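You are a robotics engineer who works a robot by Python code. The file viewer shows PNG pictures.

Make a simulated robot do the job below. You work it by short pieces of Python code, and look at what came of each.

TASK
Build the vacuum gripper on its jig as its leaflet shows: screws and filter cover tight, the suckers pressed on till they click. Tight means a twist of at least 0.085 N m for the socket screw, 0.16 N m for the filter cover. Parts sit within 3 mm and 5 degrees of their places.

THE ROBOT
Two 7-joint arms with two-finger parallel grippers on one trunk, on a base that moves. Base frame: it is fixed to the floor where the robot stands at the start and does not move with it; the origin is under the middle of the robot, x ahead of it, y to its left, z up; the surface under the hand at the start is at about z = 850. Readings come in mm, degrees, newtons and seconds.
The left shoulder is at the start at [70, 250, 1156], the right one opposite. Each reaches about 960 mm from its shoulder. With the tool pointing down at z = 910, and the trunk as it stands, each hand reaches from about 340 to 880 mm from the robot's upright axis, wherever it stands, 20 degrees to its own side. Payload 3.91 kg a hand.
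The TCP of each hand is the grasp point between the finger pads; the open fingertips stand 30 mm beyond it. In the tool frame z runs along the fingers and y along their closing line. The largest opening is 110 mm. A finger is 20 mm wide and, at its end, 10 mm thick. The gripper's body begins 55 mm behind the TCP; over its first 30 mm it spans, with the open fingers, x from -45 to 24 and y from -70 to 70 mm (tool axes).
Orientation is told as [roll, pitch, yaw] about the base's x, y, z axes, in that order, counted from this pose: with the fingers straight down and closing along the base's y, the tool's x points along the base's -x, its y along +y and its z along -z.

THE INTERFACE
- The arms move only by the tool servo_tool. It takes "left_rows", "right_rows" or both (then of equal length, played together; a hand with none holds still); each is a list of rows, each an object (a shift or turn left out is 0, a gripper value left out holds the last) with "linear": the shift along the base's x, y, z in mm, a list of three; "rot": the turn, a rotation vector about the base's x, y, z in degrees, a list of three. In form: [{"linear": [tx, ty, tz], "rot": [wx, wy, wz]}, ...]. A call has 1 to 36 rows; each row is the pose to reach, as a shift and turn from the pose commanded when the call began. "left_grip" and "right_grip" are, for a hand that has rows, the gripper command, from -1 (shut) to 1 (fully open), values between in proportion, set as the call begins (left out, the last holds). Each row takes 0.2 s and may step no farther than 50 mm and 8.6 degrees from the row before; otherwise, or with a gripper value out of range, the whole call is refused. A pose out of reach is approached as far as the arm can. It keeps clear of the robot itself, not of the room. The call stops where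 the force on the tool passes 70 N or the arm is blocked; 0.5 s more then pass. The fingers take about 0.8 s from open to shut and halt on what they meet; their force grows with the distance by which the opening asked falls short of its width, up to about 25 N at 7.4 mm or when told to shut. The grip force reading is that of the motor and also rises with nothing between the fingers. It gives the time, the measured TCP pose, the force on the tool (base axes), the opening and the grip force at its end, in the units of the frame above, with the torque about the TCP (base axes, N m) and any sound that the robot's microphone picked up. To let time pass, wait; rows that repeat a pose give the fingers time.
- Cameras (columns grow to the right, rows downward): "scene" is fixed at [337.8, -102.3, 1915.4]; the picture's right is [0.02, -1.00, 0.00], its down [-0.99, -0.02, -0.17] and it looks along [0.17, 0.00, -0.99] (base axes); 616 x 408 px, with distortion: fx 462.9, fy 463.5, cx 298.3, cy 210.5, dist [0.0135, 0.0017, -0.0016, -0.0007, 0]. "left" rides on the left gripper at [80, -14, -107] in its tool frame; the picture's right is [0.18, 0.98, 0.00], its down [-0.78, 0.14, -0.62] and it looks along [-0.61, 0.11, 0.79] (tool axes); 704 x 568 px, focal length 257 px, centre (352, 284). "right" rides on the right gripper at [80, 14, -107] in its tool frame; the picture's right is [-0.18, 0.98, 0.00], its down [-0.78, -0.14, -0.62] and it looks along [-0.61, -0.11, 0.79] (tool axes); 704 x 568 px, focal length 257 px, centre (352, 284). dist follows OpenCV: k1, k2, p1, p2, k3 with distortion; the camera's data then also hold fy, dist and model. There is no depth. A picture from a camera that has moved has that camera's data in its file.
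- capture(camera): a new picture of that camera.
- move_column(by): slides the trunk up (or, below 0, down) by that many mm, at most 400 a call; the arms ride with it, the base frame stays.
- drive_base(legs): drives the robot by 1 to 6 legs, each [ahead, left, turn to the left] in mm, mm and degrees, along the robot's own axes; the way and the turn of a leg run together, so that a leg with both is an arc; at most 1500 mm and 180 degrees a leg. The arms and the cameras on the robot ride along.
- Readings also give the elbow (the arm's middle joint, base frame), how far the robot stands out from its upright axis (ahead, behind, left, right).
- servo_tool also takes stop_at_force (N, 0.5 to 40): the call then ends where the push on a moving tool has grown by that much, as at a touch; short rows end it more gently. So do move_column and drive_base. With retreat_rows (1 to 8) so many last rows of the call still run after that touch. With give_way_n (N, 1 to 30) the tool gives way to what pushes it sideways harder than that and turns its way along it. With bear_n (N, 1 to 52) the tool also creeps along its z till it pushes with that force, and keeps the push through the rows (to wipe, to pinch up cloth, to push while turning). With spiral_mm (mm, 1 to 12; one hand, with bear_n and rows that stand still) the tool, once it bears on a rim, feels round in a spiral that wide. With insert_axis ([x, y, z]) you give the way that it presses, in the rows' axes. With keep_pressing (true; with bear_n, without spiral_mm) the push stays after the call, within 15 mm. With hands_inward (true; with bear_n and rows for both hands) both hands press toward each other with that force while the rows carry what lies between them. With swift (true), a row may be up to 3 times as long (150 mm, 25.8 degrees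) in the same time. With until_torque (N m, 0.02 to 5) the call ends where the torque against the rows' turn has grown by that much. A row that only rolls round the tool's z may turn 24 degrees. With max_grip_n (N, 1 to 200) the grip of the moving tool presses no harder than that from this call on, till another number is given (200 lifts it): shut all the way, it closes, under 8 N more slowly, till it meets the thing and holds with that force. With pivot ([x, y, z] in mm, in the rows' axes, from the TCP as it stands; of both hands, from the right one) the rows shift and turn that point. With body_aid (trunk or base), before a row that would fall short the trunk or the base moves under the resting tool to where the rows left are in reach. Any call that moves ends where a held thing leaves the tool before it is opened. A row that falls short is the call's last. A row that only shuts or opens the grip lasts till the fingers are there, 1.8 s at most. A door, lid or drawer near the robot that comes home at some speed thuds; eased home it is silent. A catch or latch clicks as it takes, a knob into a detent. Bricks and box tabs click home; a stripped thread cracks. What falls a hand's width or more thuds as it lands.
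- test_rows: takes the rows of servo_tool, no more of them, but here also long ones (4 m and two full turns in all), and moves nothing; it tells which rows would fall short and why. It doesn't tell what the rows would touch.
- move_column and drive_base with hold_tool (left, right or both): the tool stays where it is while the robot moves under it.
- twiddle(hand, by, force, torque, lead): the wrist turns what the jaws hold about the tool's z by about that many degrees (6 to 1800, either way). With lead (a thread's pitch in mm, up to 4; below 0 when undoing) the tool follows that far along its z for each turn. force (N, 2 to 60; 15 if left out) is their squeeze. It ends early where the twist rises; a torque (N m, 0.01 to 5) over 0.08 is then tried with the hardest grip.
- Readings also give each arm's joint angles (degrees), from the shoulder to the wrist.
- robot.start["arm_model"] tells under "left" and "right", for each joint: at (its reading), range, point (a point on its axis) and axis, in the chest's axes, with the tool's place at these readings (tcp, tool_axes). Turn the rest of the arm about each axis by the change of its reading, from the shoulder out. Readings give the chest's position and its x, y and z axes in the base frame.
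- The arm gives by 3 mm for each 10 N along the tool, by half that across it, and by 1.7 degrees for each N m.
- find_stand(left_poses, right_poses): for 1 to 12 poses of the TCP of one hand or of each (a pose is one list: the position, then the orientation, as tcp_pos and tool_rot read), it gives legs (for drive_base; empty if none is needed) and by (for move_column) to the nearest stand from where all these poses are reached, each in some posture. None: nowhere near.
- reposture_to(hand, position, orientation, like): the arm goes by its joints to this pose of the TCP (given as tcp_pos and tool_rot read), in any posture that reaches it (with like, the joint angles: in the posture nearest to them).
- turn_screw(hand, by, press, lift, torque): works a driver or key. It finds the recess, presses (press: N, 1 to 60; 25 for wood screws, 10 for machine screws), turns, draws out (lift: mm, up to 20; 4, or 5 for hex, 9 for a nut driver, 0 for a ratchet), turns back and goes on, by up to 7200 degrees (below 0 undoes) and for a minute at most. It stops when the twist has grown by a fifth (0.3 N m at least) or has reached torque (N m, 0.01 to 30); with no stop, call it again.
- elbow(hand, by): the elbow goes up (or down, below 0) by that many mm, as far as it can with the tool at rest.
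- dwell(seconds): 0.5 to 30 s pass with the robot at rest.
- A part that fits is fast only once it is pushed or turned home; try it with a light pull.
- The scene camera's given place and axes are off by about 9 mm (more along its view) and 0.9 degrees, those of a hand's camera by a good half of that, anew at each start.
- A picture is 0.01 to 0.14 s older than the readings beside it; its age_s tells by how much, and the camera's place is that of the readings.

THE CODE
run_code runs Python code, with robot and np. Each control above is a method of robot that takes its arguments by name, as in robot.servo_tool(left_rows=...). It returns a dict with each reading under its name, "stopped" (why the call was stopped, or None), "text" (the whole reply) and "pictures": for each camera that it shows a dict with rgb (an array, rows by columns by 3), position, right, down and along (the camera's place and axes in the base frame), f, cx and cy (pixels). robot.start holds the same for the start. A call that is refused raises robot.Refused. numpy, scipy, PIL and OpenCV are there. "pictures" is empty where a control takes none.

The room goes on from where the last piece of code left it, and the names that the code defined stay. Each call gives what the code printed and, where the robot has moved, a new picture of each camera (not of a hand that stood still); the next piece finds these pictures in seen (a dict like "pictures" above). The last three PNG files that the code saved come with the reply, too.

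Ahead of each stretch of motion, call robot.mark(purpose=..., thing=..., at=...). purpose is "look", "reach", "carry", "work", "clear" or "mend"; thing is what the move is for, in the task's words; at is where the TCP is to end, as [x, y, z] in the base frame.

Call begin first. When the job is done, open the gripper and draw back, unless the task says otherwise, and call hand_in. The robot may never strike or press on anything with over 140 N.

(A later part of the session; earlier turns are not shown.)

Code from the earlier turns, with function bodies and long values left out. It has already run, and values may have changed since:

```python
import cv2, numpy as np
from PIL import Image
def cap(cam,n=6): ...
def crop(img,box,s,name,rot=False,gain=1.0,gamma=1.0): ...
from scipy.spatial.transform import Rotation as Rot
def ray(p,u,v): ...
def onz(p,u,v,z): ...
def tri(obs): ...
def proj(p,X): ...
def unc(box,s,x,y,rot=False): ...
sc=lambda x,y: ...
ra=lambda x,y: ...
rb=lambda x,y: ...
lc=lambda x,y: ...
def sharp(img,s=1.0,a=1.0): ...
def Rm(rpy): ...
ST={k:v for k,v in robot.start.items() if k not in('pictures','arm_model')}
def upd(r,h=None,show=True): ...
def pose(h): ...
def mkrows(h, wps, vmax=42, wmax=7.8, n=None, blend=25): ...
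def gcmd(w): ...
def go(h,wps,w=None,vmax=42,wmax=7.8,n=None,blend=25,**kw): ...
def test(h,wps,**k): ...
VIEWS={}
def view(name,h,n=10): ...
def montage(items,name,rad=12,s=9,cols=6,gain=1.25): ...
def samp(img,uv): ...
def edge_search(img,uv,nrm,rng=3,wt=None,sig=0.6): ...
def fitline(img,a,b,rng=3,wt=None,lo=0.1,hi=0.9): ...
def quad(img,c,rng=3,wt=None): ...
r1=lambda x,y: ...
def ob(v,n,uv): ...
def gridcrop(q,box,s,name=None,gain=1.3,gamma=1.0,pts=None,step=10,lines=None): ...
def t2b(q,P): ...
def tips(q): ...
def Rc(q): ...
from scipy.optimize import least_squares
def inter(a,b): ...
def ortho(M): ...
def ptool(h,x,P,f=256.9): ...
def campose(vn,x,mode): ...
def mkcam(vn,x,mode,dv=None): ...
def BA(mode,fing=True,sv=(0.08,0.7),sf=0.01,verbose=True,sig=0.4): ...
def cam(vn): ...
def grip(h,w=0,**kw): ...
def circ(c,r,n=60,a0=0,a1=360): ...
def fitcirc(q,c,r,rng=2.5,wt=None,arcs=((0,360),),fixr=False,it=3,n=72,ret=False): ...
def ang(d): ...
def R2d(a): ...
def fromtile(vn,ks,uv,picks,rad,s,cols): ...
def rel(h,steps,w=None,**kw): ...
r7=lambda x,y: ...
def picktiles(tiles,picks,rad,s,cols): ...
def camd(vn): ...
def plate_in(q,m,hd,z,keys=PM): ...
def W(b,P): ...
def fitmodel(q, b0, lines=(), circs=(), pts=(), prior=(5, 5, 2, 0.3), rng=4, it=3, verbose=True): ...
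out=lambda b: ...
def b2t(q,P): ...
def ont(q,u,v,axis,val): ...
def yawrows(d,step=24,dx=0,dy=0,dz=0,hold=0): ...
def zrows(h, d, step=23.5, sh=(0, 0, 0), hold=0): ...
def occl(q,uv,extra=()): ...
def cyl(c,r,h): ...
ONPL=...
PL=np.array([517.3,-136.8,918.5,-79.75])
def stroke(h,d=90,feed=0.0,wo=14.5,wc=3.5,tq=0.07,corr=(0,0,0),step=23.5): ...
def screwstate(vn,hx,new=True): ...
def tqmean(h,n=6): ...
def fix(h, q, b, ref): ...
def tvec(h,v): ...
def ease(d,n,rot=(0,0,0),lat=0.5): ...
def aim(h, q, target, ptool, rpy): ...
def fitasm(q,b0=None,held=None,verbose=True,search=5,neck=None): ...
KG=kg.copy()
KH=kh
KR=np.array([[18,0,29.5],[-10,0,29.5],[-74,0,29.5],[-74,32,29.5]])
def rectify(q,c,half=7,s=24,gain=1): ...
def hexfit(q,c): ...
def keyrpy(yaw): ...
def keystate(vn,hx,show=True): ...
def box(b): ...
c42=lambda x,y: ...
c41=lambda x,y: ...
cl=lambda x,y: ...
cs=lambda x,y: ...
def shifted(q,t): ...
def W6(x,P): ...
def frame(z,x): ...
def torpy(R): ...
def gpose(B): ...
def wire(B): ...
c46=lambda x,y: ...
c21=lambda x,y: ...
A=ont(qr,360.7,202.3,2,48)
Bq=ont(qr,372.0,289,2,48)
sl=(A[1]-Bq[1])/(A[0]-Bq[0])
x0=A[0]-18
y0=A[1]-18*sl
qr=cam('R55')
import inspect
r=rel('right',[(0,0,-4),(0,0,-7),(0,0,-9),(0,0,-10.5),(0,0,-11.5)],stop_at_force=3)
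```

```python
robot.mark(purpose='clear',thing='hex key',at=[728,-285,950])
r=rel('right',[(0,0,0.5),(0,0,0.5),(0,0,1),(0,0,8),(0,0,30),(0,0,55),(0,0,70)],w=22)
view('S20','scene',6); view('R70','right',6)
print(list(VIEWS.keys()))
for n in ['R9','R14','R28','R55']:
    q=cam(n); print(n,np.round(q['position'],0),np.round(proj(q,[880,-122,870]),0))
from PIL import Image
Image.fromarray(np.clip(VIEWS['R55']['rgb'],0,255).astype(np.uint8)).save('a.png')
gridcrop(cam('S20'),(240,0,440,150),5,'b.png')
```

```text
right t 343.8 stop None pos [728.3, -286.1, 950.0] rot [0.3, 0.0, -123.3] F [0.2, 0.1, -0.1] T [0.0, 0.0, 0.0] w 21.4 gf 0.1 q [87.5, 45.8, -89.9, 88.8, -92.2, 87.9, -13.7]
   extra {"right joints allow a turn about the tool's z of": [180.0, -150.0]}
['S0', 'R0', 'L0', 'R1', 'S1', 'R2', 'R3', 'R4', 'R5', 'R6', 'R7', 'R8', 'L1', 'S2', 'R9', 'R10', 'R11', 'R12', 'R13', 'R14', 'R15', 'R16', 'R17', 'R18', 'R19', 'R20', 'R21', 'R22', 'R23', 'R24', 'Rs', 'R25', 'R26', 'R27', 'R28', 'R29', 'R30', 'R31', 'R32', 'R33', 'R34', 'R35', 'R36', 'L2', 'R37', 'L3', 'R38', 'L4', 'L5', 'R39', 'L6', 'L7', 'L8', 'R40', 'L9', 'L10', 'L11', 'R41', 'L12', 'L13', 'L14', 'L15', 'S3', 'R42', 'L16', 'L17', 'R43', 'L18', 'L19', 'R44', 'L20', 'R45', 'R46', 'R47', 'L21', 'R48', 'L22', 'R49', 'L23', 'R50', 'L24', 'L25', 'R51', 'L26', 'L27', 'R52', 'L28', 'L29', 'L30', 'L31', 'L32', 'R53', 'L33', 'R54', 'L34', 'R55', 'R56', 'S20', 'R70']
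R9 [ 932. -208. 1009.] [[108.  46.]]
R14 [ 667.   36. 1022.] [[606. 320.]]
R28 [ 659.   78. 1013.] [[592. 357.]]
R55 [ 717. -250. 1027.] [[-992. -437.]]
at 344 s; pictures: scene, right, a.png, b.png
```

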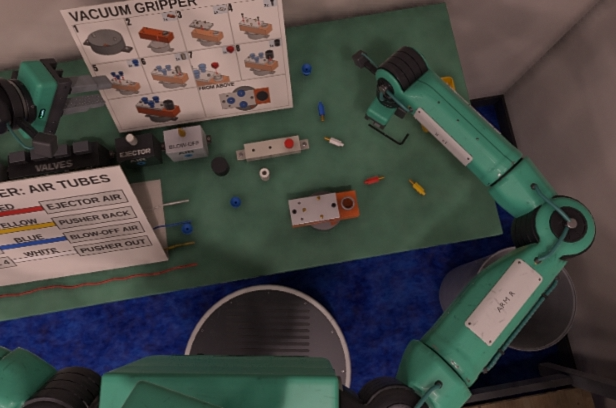

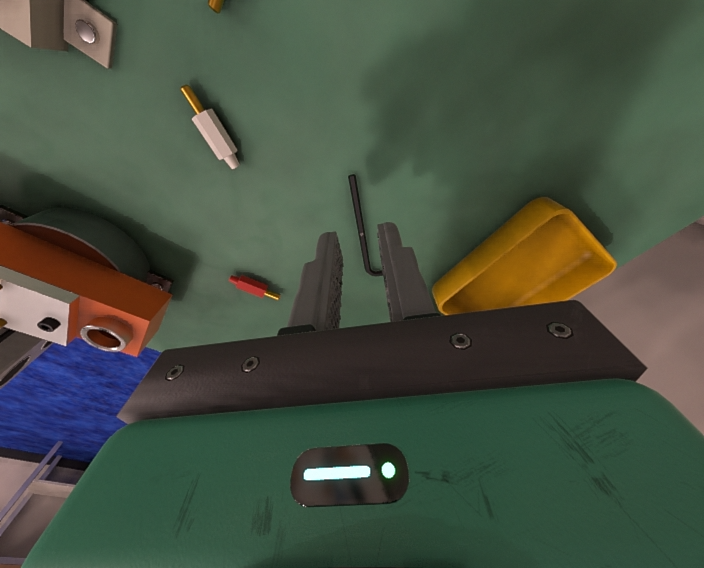

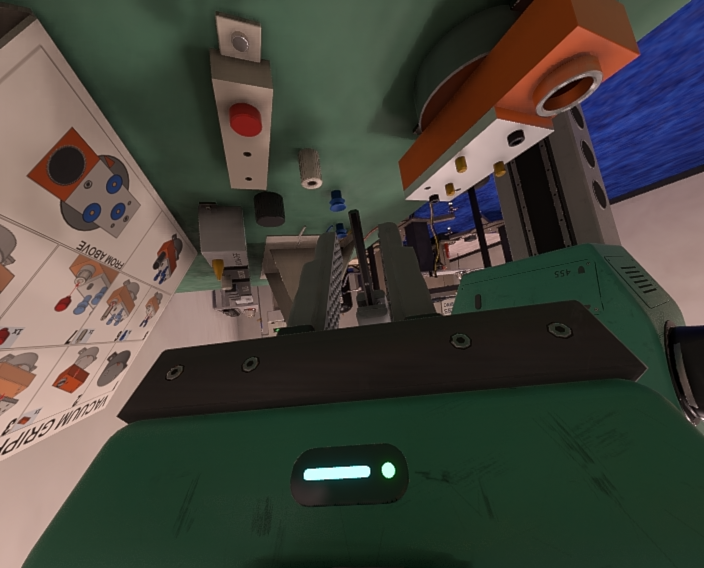

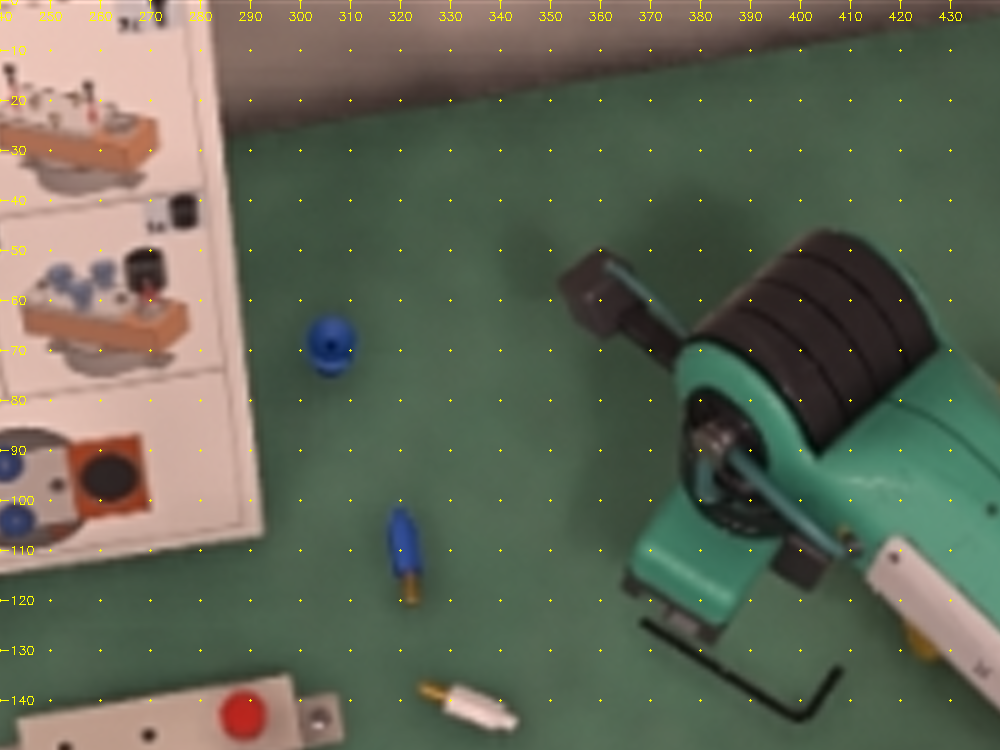

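```python
for n in VIEWS:
    if n[0]=='S': continue
    try: q=cam(n)
    except Exception as e: continue
    p=np.array([880,-122,870.])
    d=(p-q['position'])@q['along']
    uv=proj(q,p)[0]
    if d>0 and 0<uv[0]<704 and 0<uv[1]<330: print(n,np.round(q['position'],0),np.round(uv,0),round(d))
Image.fromarray(np.clip(VIEWS['R9']['rgb']*1.3,0,255).astype(np.uint8)).save('a.png')
gridcrop(cam('R55'),(0,0,240,470),2,'b.png',step=20)
gridcrop(cam('S20'),(50,0,310,150),4,'c.png')
```

```text
L0 [ 619.  141. 1276.] [177. 234.] 450
L1 [ 690.  142. 1279.] [167. 192.] 408
R9 [ 932. -208. 1009.] [108.  46.] 104
R10 [ 929. -205.  981.] [47. 37.] 81
R14 [ 667.   36. 1022.] [606. 320.] 216
L2 [ 482.  -63. 1153.] [322. 257.] 486
L3 [ 505.  -89. 1124.] [321. 270.] 450
L4 [ 505.  -89. 1124.] [321. 270.] 450
L28 [ 501.  -21. 1129.] [678. 243.] 289
L29 [ 501.  -22. 1128.] [680. 243.] 288
L33 [ 505.  -90. 1125.] [322. 269.] 451
L34 [ 505.  -90. 1125.] [322. 269.] 451
at 344 s; pictures: a.png, b.png, c.png
```

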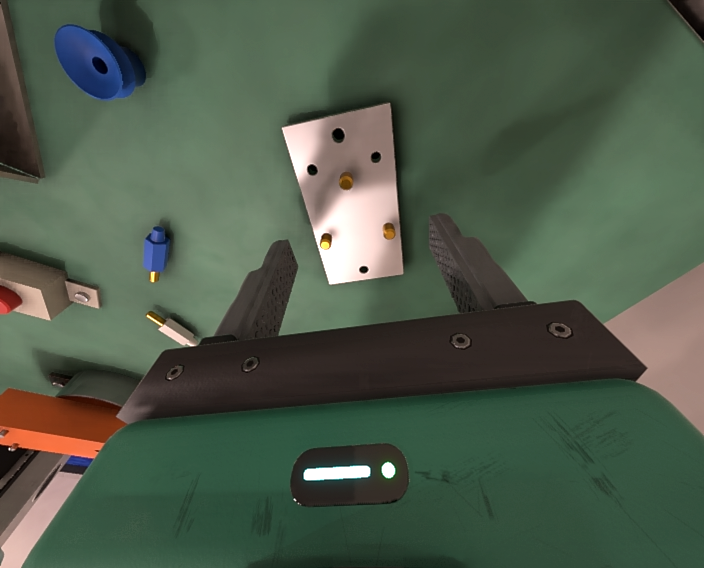

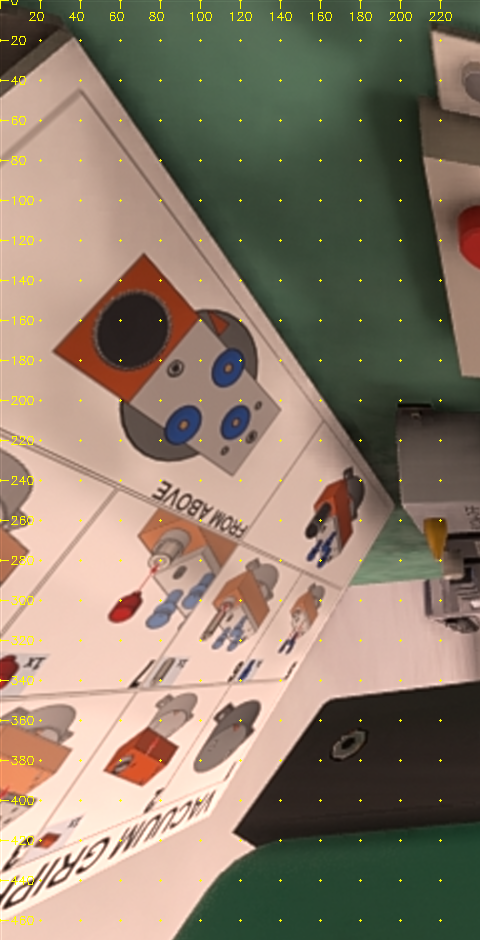

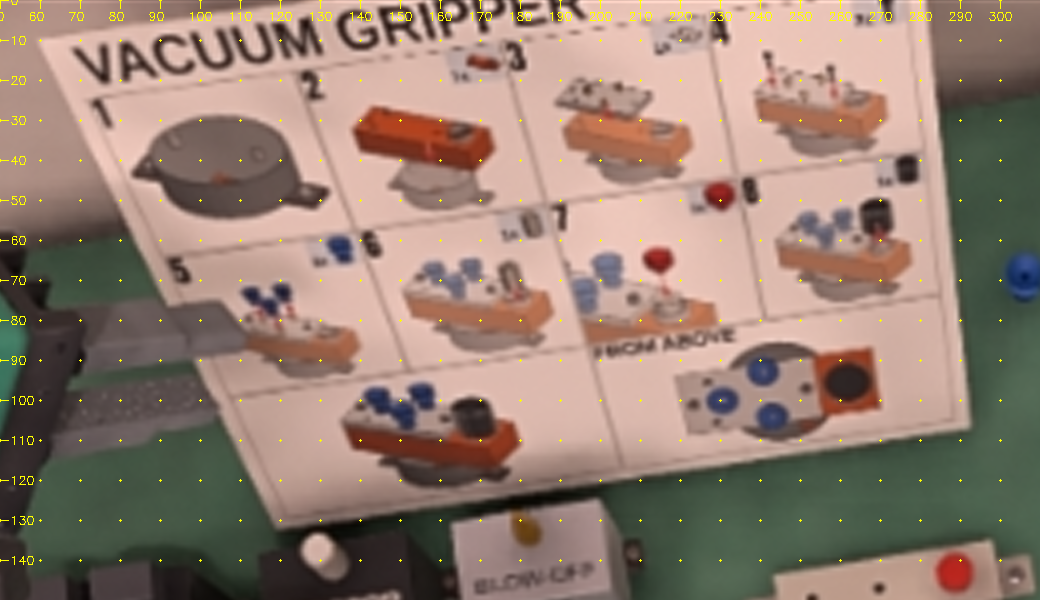

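```python
qs=cam('S20')
BL=onz(qs,119,132,855);BR=onz(qs,292.5,107,855);print(BL,BR)
e=(BR-BL)/np.linalg.norm(BR-BL)
o=np.array(qs['position']);d=ray(qs,60,10)
d=d[1] if isinstance(d,tuple) else d
t=((BL-o)@e)/(d@e);TL=o+t*d;print('TL',TL,'TR',TL+BR-BL, np.degrees(np.arctan2((TL-BL)[2],np.hypot(*(TL-BL)[:2]))))
print(proj(cam('R55'),TL),proj(cam('R55'),BL),proj(cam('R55'),BR))
gridcrop(cam('R9'),(40,10,160,110),8,'a.png',gain=2.2)
gridcrop(cam('R10'),(0,0,130,110),8,'b.png',gain=2.2)
gridcrop(cam('R55'),(290,140,360,240),9,'c.png',gain=2.2)
```

```text
[708.72 328.11 855.  ] [777.7  -85.96 855.  ]
TL [ 859.53  353.24 1109.41] TR [ 928.52  -60.84 1109.41] 58.994786213766076
[[100.01 405.34]] [[196.24 252.44]] [[33.92 14.65]]
at 344 s; pictures: a.png, b.png, c.png
```

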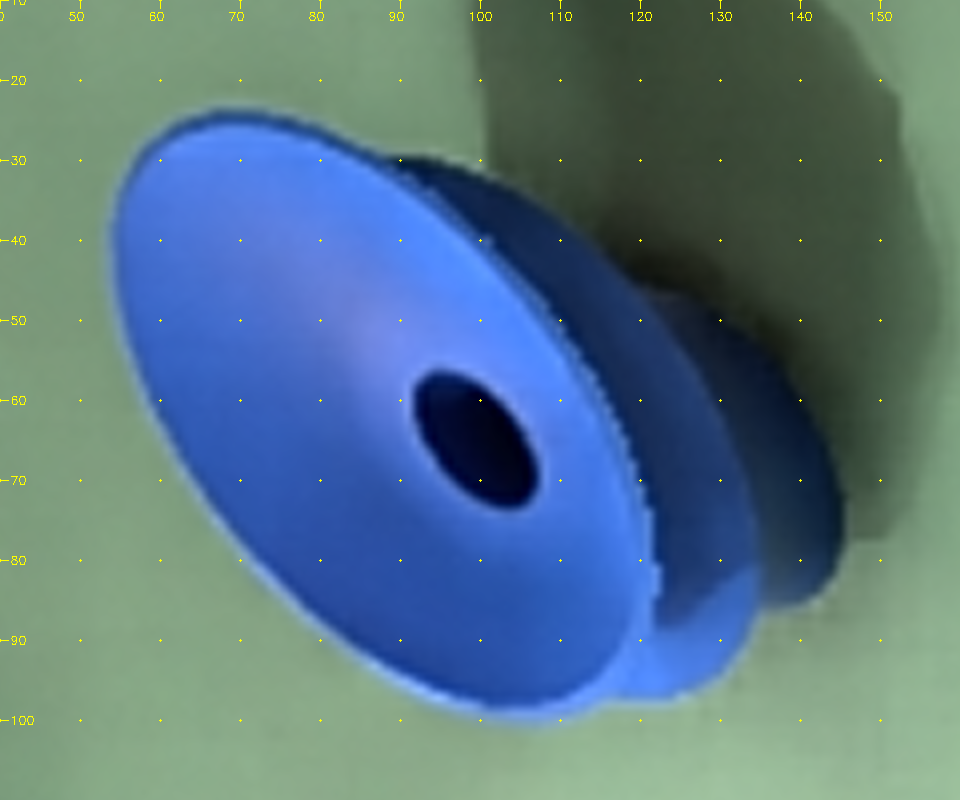

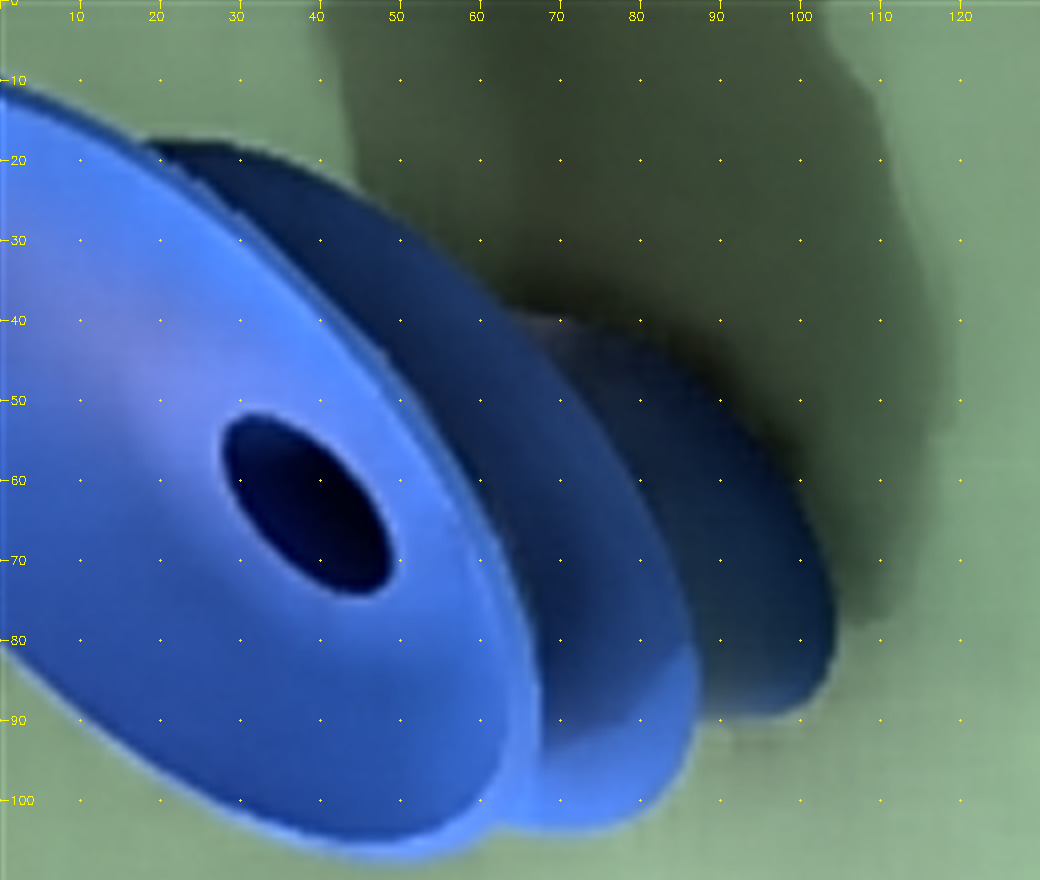

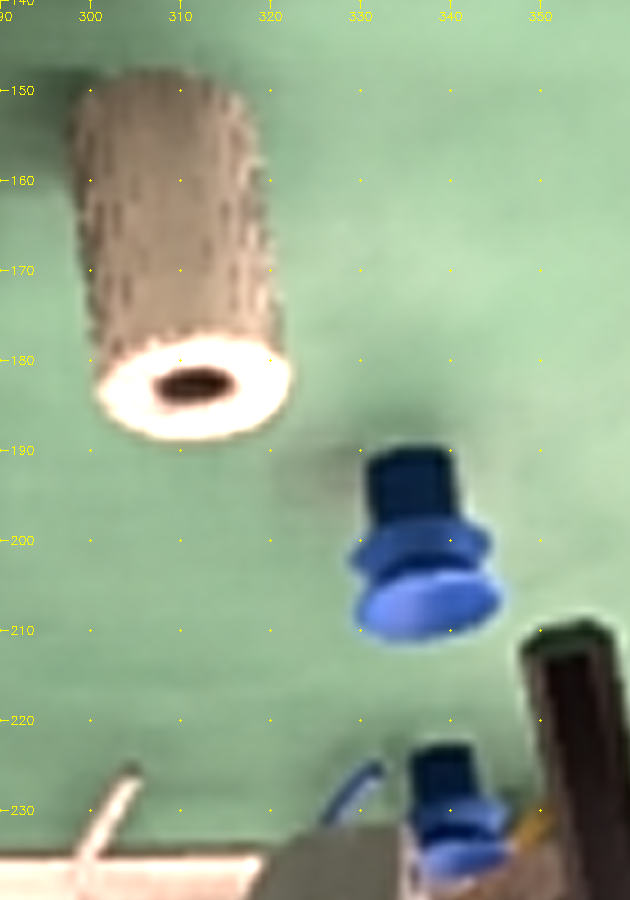

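```python
from matplotlib.path import Path
def blue(q):
    if 'blue' not in q:
        f=cv2.GaussianBlur(q['f32'],(0,0),0.6);q['blue']=f
    return q['blue']
def rings(c,dims,tilt=(0,0),n=60):
    R=Rot.from_rotvec([tilt[0],tilt[1],0],degrees=True).as_matrix();a=np.linspace(0,2*np.pi,n,endpoint=False)
    return [np.array(c)+np.stack([r*np.cos(a),r*np.sin(a),np.full(n,z)],1)@R.T for r,z in dims]
def sil(q,c,dims,tilt,hulls,rng,mask=None,col='blue'):
    Rg=rings(c,dims,tilt);UV=[proj(q,p) for p in Rg]
    H=[cv2.convexHull(np.vstack([UV[i] for i in h]).astype(np.float32)) for h in hulls]
    idx=[];E=[];N=[];im=blue(q)
    for i,uv in enumerate(UV):
        tg=np.roll(uv,-1,0)-np.roll(uv,1,0);n=np.stack([-tg[:,1],tg[:,0]],1);n/=np.linalg.norm(n,axis=1)[:,None];n*=np.sign(np.sum(n*(uv-uv.mean(0)),1))[:,None]
        bad=mask(q,uv) if mask else (uv[:,0]<5)|(uv[:,1]<5)
        for j in range(len(uv)):
            if bad[j]: continue
            p=tuple(map(float,uv[j]))
            if any(cv2.pointPolygonTest(hh,p,True)>(0.05 if i in h else -1.5) for hh,h in zip(H,hulls)): continue
            t=np.arange(-rng-2,rng+2.01,.1);s=samp(im,uv[j]+t[:,None]*n[j]);b=(s[:,2]-s[:,1])/(s[:,2]+s[:,1]+8)
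            k=np.where((b[:-1]>0.09)&(b[1:]<=0.09))[0];k=k[(k>=20)&(k<len(t)-20)]
            if len(k)==0: continue
            k=k[np.argmin(abs(t[k]))];a_,b_=s[k-20],s[k+20];al=np.clip((s[k-20:k+21]-b_)@(a_-b_)/((a_-b_)@(a_-b_)),0,1)
            idx.append((i,j));E.append(uv[j]+(t[k-20]+al.sum()*.1-.05)*n[j]);N.append(n[j])
    return np.array(idx),np.array(E),np.array(N)
def sres(q,c,dims,tilt,S):
    Rg=np.array(rings(c,dims,tilt));return np.sum((proj(q,Rg[S[0][:,0],S[0][:,1]])-S[1])*S[2],1)
SH=[(0,1),(2,),(3,4)]
mkd=lambda v:[(v[0],0),(v[0],11),(v[1],v[2]),(v[3],v[4]-1),(v[3],v[4])]
qa,qb=cam('R9'),cam('R10')
print(tri([(qa,99.5,65),(qb,38.5,63)]))
c=tri([(qa,99.5,65),(qb,38.5,63)])[0]
x=np.r_[c[:2],c[:2],7,11,15,12.5,26]
for rng in(8,6,3,2):
    Sa=sil(qa,[*x[:2],848.5],mkd(x[4:]),(0,0),SH,rng);Sb=sil(qb,[*x[2:4],848.5],mkd(x[4:]),(0,0),SH,rng)
    f=lambda x:np.r_[sres(qa,[*x[:2],848.5],mkd(x[4:]),(0,0),Sa),sres(qb,[*x[2:4],848.5],mkd(x[4:]),(0,0),Sb)]
    s=least_squares(f,x,loss='soft_l1',f_scale=.4);x=s.x;print(np.round(x,2),np.median(abs(s.fun)),len(s.fun))
SD=mkd(x[4:]);SC=np.r_[x[:2],848.5]
gridcrop(qa,(40,10,160,110),8,'a.png',gain=2.2,pts=proj(qa,np.vstack(rings(SC,SD))))
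```

```text
(array([ 872.26, -121.93,  872.8 ]), array([0.14, 0.14]))
[ 870.64 -119.22  870.16 -119.14    5.72   10.04   13.84   11.48   25.61] 0.43668453694028597 102
[ 869.85 -118.27  869.01 -117.71    6.95   11.01   14.29   11.83   23.93] 0.17703885377183137 165
[ 869.73 -118.06  868.91 -117.53    7.21   11.39   14.74   11.8    23.76] 0.12809062636178983 155
[ 869.73 -118.06  868.91 -117.53    7.22   11.42   14.8    11.8    23.76] 0.12127474513593565 151
at 344 s; pictures: a.png
```

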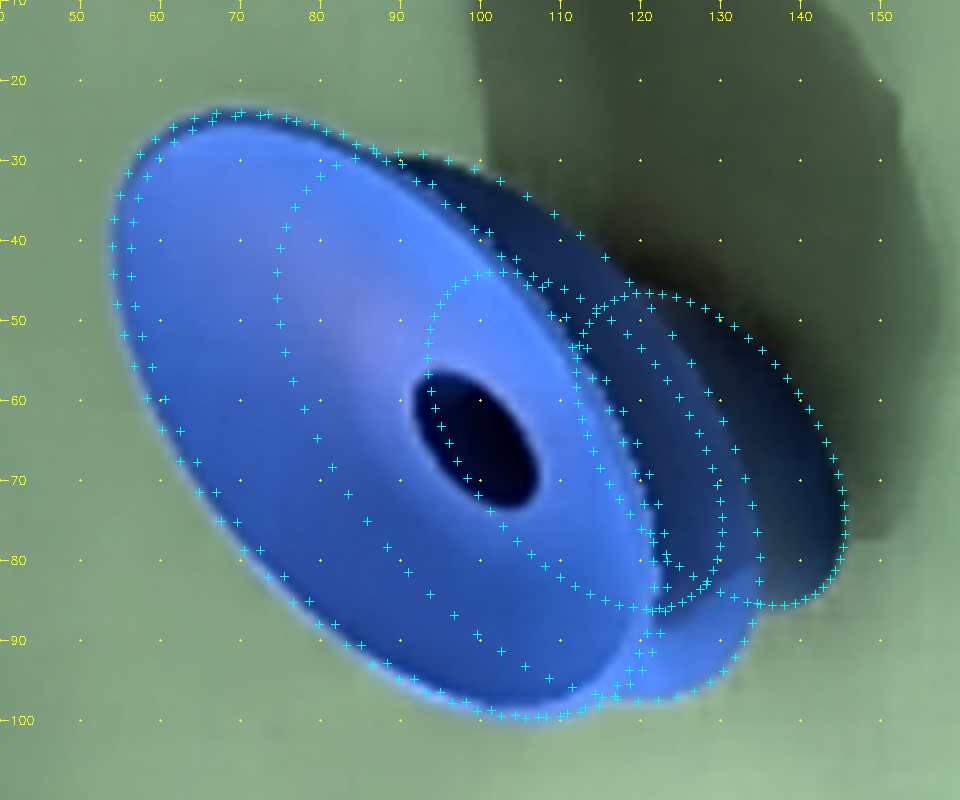

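```python
SD=[(7.15,0),(7.15,11),(11.3,14.7),(11.7,22.7),(11.7,23.7)]
EC=[0,-15,-260.3];GP=np.array([0,0,20.])
def tcpfor(c,rpy,zg=19.3,gp=GP): return np.array(c)+[0,0,zg]-Rm(rpy)@gp
pC=tcpfor([870.3,-119,848.5],EC);print(pC)
wps=[([835,-225,960],[0,-12,-245]),(pC+[0,0,32],EC)]
test('right',wps)
N1,N2,N3=[W(PL,p)[0] if np.ndim(W(PL,p))>1 else W(PL,p) for p in([-21.1,0,0],[13.95,20.6,0],[13.95,-20.6,0])];print(N1,N2,N3)
def tlong(h,poses):
    p0,e0=pose(h);R0=Rot.from_euler('xyz',e0,degrees=True)
    rows=[{'linear':(np.array(p)-p0).tolist(),'rot':(Rot.from_euler('xyz',e,degrees=True)*R0.inv()).as_rotvec(degrees=True).tolist()} for p,e in poses]
    r=robot.test_rows(**{h+'_rows':rows});print(r['text']);return r
seq=wps+[(pC,EC),(tcpfor(N2,EC),EC)]
r=tlong('right',seq);print(r.keys())
EB=[0,-15,-260]
tlong('right',seq+[(tcpfor([478,155,848.5],EB),EB)])
EB=[0,-15,98]
tlong('right',[([600,-100,950],[0,0,0]),([538,42,900],[0,0,40]),(tcpfor([478,155,848.5],EB),EB),(tcpfor(N1,[0,-15,60]),[0,-15,60])]);
```

```text
[ 871.17 -124.1   887.12]
every row is in reach
[ 513.55 -116.04  918.5 ] [ 540.05 -146.86  918.5 ] [ 499.51 -154.19  918.5 ]
every row is in reach
dict_keys(['stopped', 'text', 'every row is in reach', 'pictures'])
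every row is in reach
right hand would fall short: row 4 (row 4: joint 3, 7 at its end (1 is at the shoulder); short by 139.0 mm and 19.0 degrees; another posture of the arm reaches the last pose; with body_aid the robot looks for a place from which the rows are in reach)
at 344 s; pictures: scene
```

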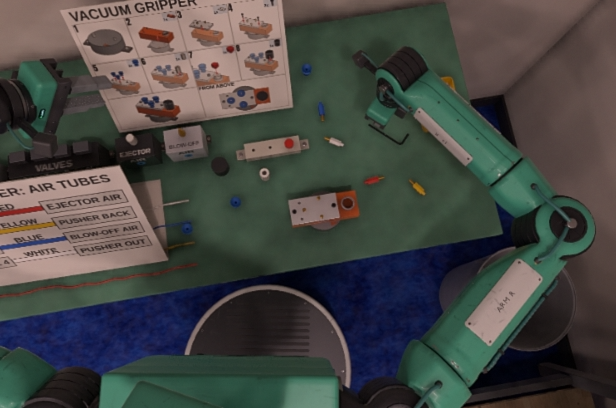

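```python
def fitsuck(q,c0,free='xy',tilt0=(0,0),rngs=(8,5,3,2),name=None,masked=True):
    x=np.r_[np.array(c0,float),tilt0];x0=x.copy();pr=np.array([50,50,20 if 'z' in free else .01,*([10,10] if 't' in free else [.01,.01])])
    for rng in rngs:
        S=sil(q,x[:3],SD,x[3:],SH,rng,mask=occl if masked else None)
        def f(x):
            o=sres(q,x[:3],SD,x[3:],S)/.4;return np.r_[o/(1+o**2)**.25,(x-x0)/pr]
        s=least_squares(f,x);x=s.x
    print('sucker',np.round(x,2),'sd',np.round(np.sqrt(np.diag(np.linalg.inv(s.jac.T@s.jac))),2),'res',round(np.median(abs(sres(q,x[:3],SD,x[3:],S))),2),len(S[0]))
    if name:
        u,v=proj(q,x[:3]+[0,0,10])[0].astype(int);gridcrop(q,(u-55,v-50,u+55,v+50),8,name,gain=2,pts=S[1],lines=[np.vstack([proj(q,r),proj(q,r[:1])]) for r in rings(x[:3],[SD[0],SD[2],SD[4]],x[3:])])
    return x
robot.mark(purpose='reach',thing='sucker',at=pC.round(0).tolist())
r=go('right',wps,w=38)
view('R71','right',8);q=cam('R71')
xC=fitsuck(q,[870.3,-119,848.5],name='a.png');xz=fitsuck(q,xC[:3],free='xyz',rngs=(3,2))
```

```text
right t 348.6 stop None pos [871.1, -122.6, 919.4] rot [0.0, -14.7, 99.7] F [-0.7, -0.2, -0.8] T [0.01, 0.02, -0.05] w 37.5 gf 0.0 q [83.9, 13.4, -85.8, 40.8, -81.9, 82.7, 106.3]
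   extra {"right joints allow a turn about the tool's z of": [60.0, -270.0]}
sucker [ 869.9  -114.57  848.5    -0.      0.  ] sd [0.05 0.06 0.01 0.01 0.01] res 0.21 84
sucker [ 869.93 -115.17  849.28    0.      0.  ] sd [0.05 0.25 0.33 0.01 0.01] res 0.13 84
at 349 s; pictures: scene, right, a.png
```

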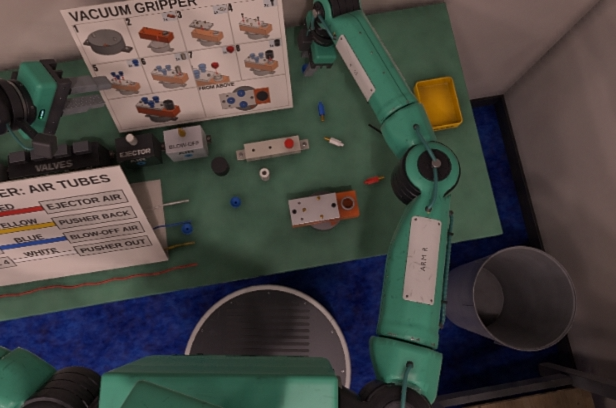

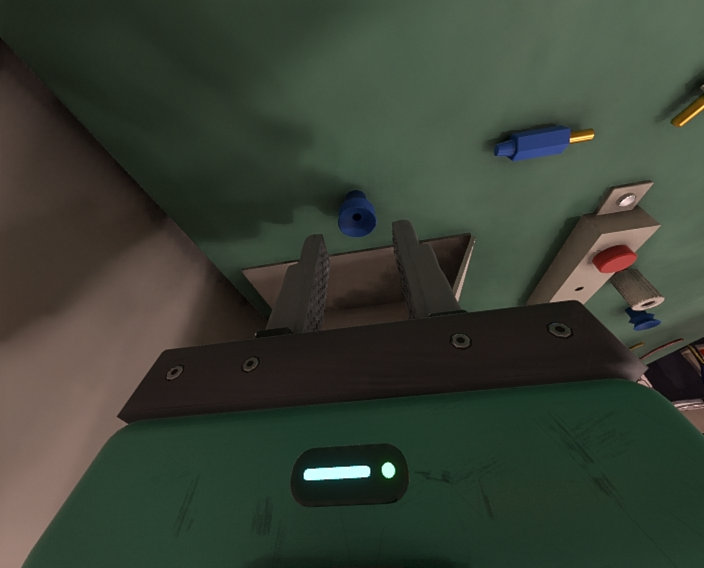

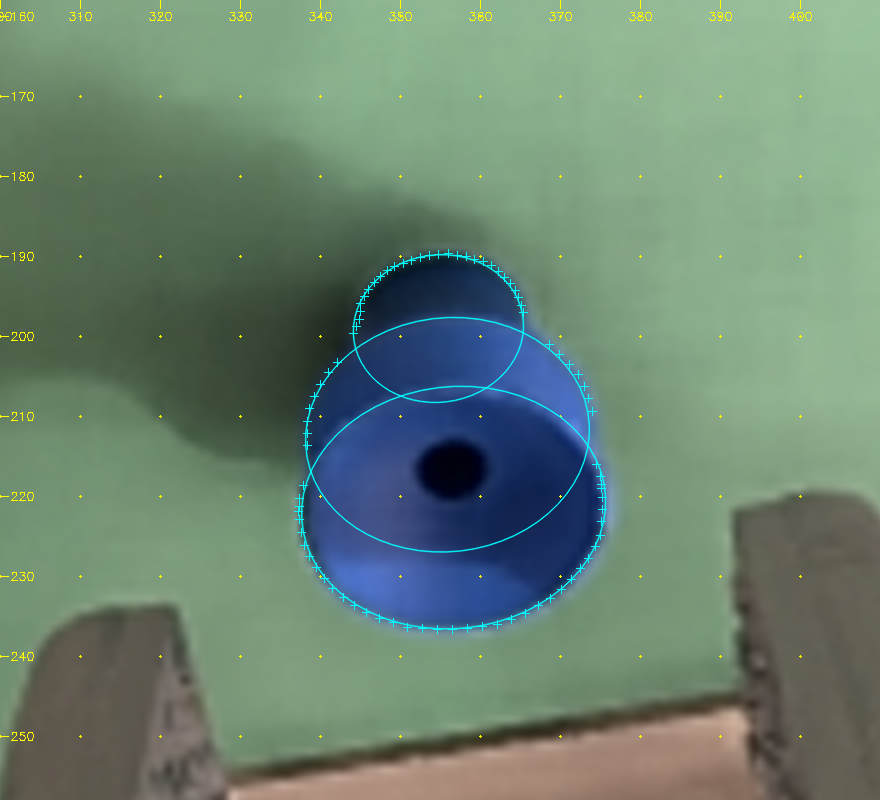

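```python
print(onz(q,243,268,850),onz(q,472,235,850))
c=np.array([869.9,-115.0,849.0])
d,rv=aim('right',q,c+[0,0,19.3],GP,q['rpy']);print(d,rv)
r=rel('right',ease(d,6),stop_at_force=6)
view('R72','right',6);q=cam('R72');x=fitsuck(q,c,free='xyz',name='a.png');print(b2t(q,x[:3]+[0,0,19.3]))
```

```text
[965.69 -51.03 850.  ] [778.06 -80.11 850.  ]
[ -0.34   2.6  -31.75] [0. 0. 0.]
right t 350.9 stop None pos [869.3, -120.4, 886.7] rot [0.0, -14.7, 99.7] F [-1.4, 0.0, -0.3] T [-0.03, -0.03, -0.01] w 37.5 gf 0.1 q [81.6, 12.7, -86.3, 39.7, -82.5, 80.5, 105.4]
   extra {"right joints allow a turn about the tool's z of": [70.0, -270.0]}
sucker [ 869.3  -116.72  848.33    0.      0.  ] sd [0.04 0.2  0.21 0.01 0.01] res 0.12 89
[[ 1.33 -0.62 19.36]]
at 351 s; pictures: scene, right, a.png
```

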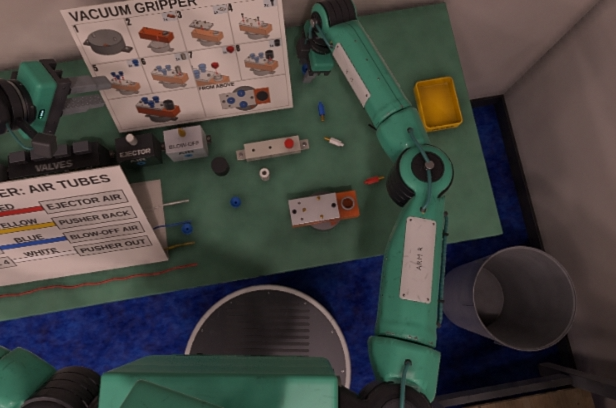

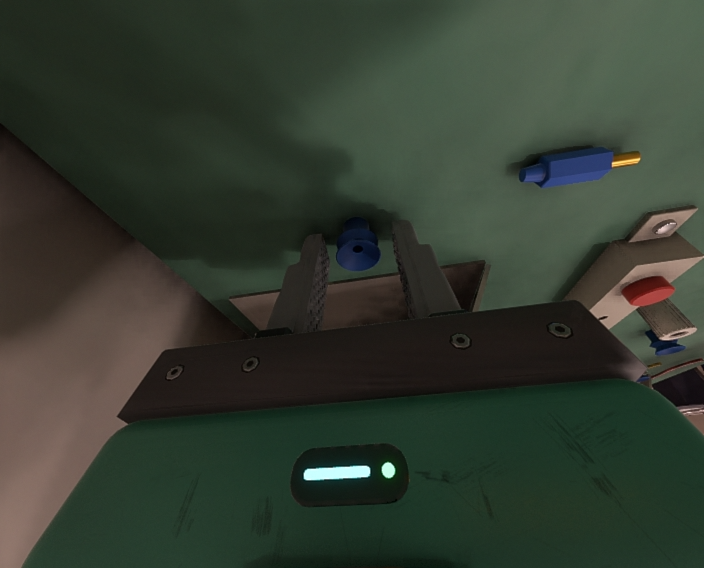

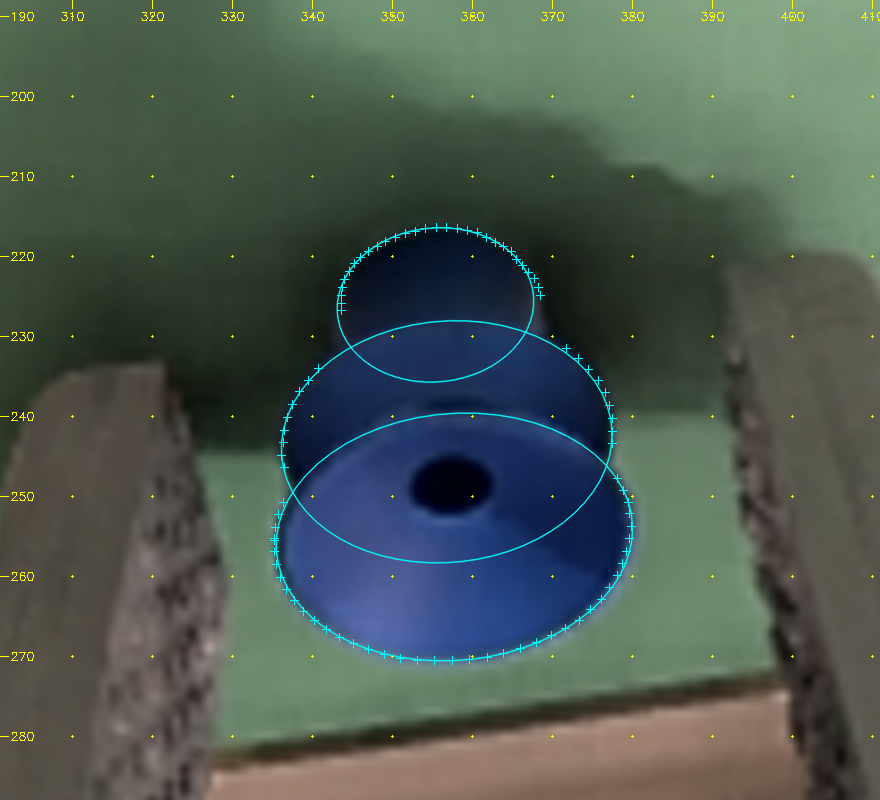

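```python
r=grip('right',0,max_grip_n=200)
assert 17<ST['right_grip_width']<26
pH=tcpfor(N3+[0,0,19],EC)
robot.mark(purpose='carry',thing='sucker',at=tcpfor(N3,EC).round(0).tolist())
p,_=pose('right')
r=go('right',[(p+[0,-8,45],EC),([780,-160,985],EC),(pH+[25,0,18],EC),(pH,EC)],blend=30)
view('R73','right',8);q=cam('R73')
c0=t2b(q,[[1.3,0,19.4]])[0]-[0,0,19.3]
x=fitsuck(q,c0,free='xyzt',name='a.png',rngs=(4,3,2));print(c0,b2t(q,x[:3]))
print(ONPL)
b=fitasm(q,held=(14,8,42))
def nips(q,b,h=9.5): return [proj(q,W(b,circ([x_,y_,z_],3.4,24))) for x_,y_ in((-21.1,0),(13.95,20.6),(13.95,-20.6)) for z_ in(0,h)]
gridcrop(q,(270,150,440,300),6,'b.png',gain=1.5,lines=nips(q,b));
```

```text
right t 351.4 stop None pos [869.0, -120.7, 886.6] rot [0.1, -14.7, 99.7] F [0.1, 0.4, -0.4] T [0.0, -0.03, -0.02] w 22.4 gf 25.2 q [81.6, 12.8, -86.3, 39.8, -82.5, 80.5, 105.5]
   extra {'left_mean force': [-0.21, 0.02, 0.08], 'right_mean force': [0.11, 0.2, 0.21], "right joints allow a turn about the tool's z of": [70.0, -270.0]}
right t 355.2 stop None pos [501.8, -157.9, 975.1] rot [0.1, -15.2, 99.7] F [0.3, 0.5, -0.8] T [0.0, 0.01, 0.02] w 22.4 gf 25.0 q [86.4, 54.0, -86.8, 129.8, -85.4, 77.7, 155.4]
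   extra {"right joints allow a turn about the tool's z of": [10.0, -320.0]}
sucker [ 500.29 -153.2   936.59   -1.09    2.74] sd [0.09 0.27 0.37 1.67 1.13] res 0.04 47
[ 501.12 -154.13  936.74] [[ 5.38  0.62 38.45]]
{'n1': ((-21.1, 0, 0), 4, 10), 'n2': ((13.95, 20.6, 0), 4, 10), 'n3': ((13.95, -20.6, 0), 4, 10), 'neck': ((76, 0, -8), 15.5, 8.5), 's1': ((-43.5, 0, 0), 5, 6.5), 's2': ((43.5, 0, 0), 5, 6.5)}
asm [ 516.2  -132.89  918.97  -80.06] sd [0.07 0.12 0.2  0.08] {'b+': (0.05, 22), 't+': (-0.08, 24), 't-': (0.01, 24), 'tf': (0.02, 26)}
at 355 s; pictures: scene, right, a.png, b.png
```

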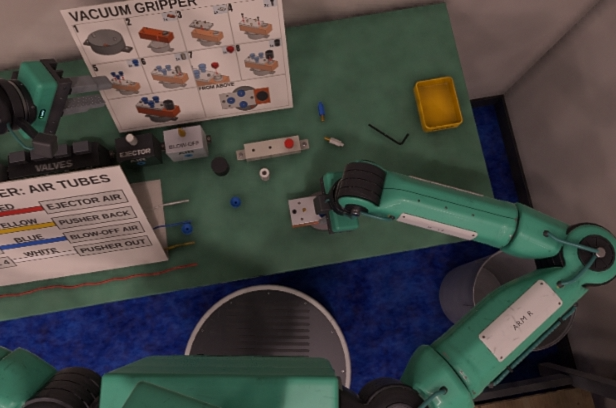

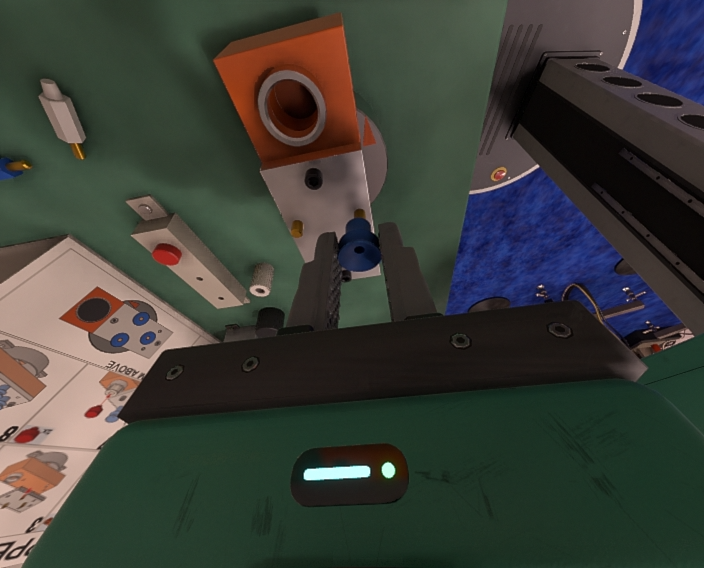

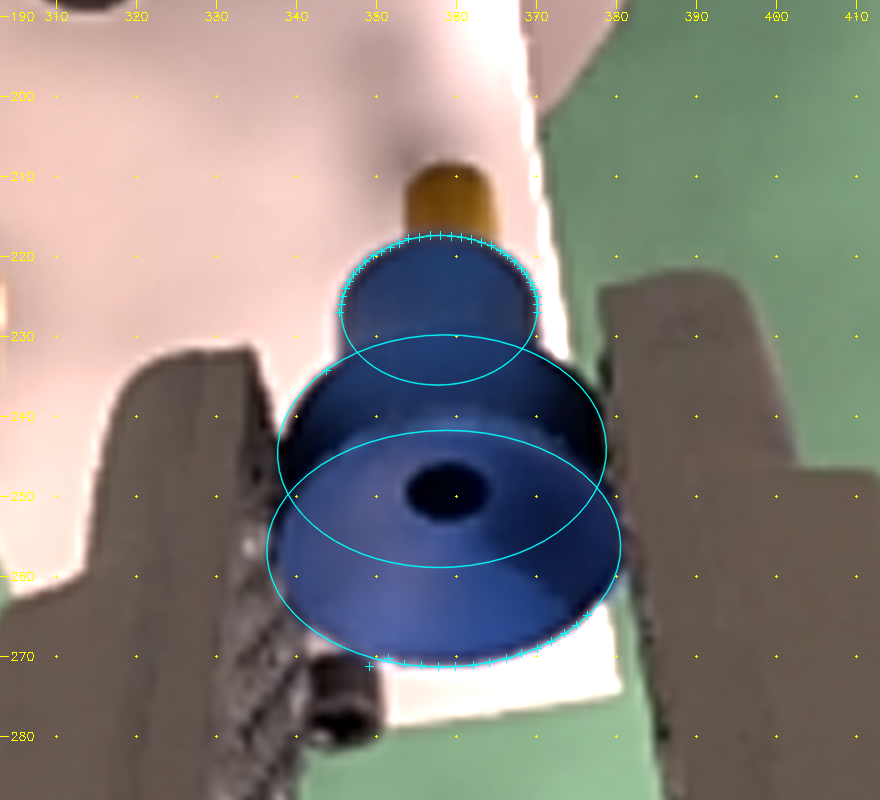

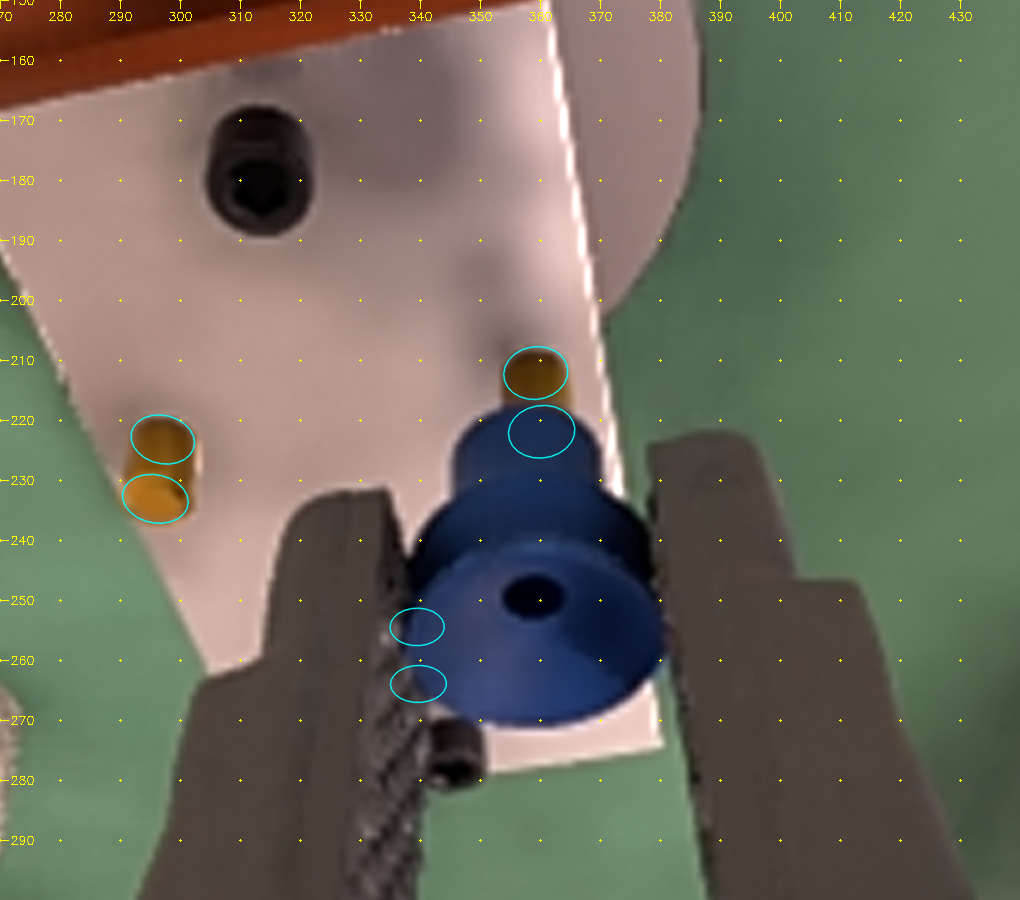

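```python
def Wp(b,p): return np.array(W(b,p)).reshape(-1,3)[0]
PT=np.array([5.6,0.55,38.3])
tg=Wp(b,[13.95,-20.6,0]);d,rv=aim('right',q,tg,PT,q['rpy']);print(tg,d)
robot.mark(purpose='work',thing='sucker',at=(q['tcp']+d).round(0).tolist())
z0=pose('right')[0][2];H=-d[2]
st=[(d[0]*.6,d[1]*.6,-2),(d[0],d[1],-4.5),(d[0],d[1],-6.5)]+[(d[0],d[1],-z) for z in np.arange(8,H+.1,1.3)]
r=rel('right',st,stop_at_force=4)
view('R74','right',8);q=cam('R74')
x=fitsuck(q,t2b(q,[PT])[0],free='xyzt',name='a.png',rngs=(4,3,2));print(b2t(q,x[:3]))
b=fitasm(q,held=(14,8,42));print('bottom rel. nipple foot',x[:3]-Wp(b,[13.95,-20.6,0]))
```

```text
[ 498.32 -150.18  918.97] [ -2.1    3.25 -17.7 ]
right t 357.5 stop stopped in row 9 (right hand): the force on the tool changed by as much as was asked; the commanded pose now lies on the row's line, as far along as the tool got pos [500.5, -155.2, 965.1] rot [0.0, -15.3, 99.8] F [0.5, 1.1, 0.3] T [0.04, -0.03, 0.03] w 22.4 gf 25.2 q [85.2, 53.7, -87.3, 130.1, -86.9, 77.0, 155.9]
   extra {"right joints allow a turn about the tool's z of": [10.0, -320.0], 'stopped in row 9 (right hand)': "the force on the tool changed by as much as was asked; the commanded pose now lies on the row's line, as far along as the tool got"}
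sucker [ 499.13 -150.55  926.71   -0.28    1.89] sd [0.1  0.29 0.45 1.84 1.08] res 0.05 46
[[ 5.49  0.56 38.3 ]]
asm [ 516.39 -134.07  920.48  -79.89] sd [0.09 0.14 0.25 0.07] {'b+': (0.03, 22), 't+': (-0.12, 27), 't-': (-0.08, 13), 'tf': (0.0, 26)}
bottom rel. nipple foot [0.57 0.86 6.23]
at 358 s; pictures: scene, right, a.png
```

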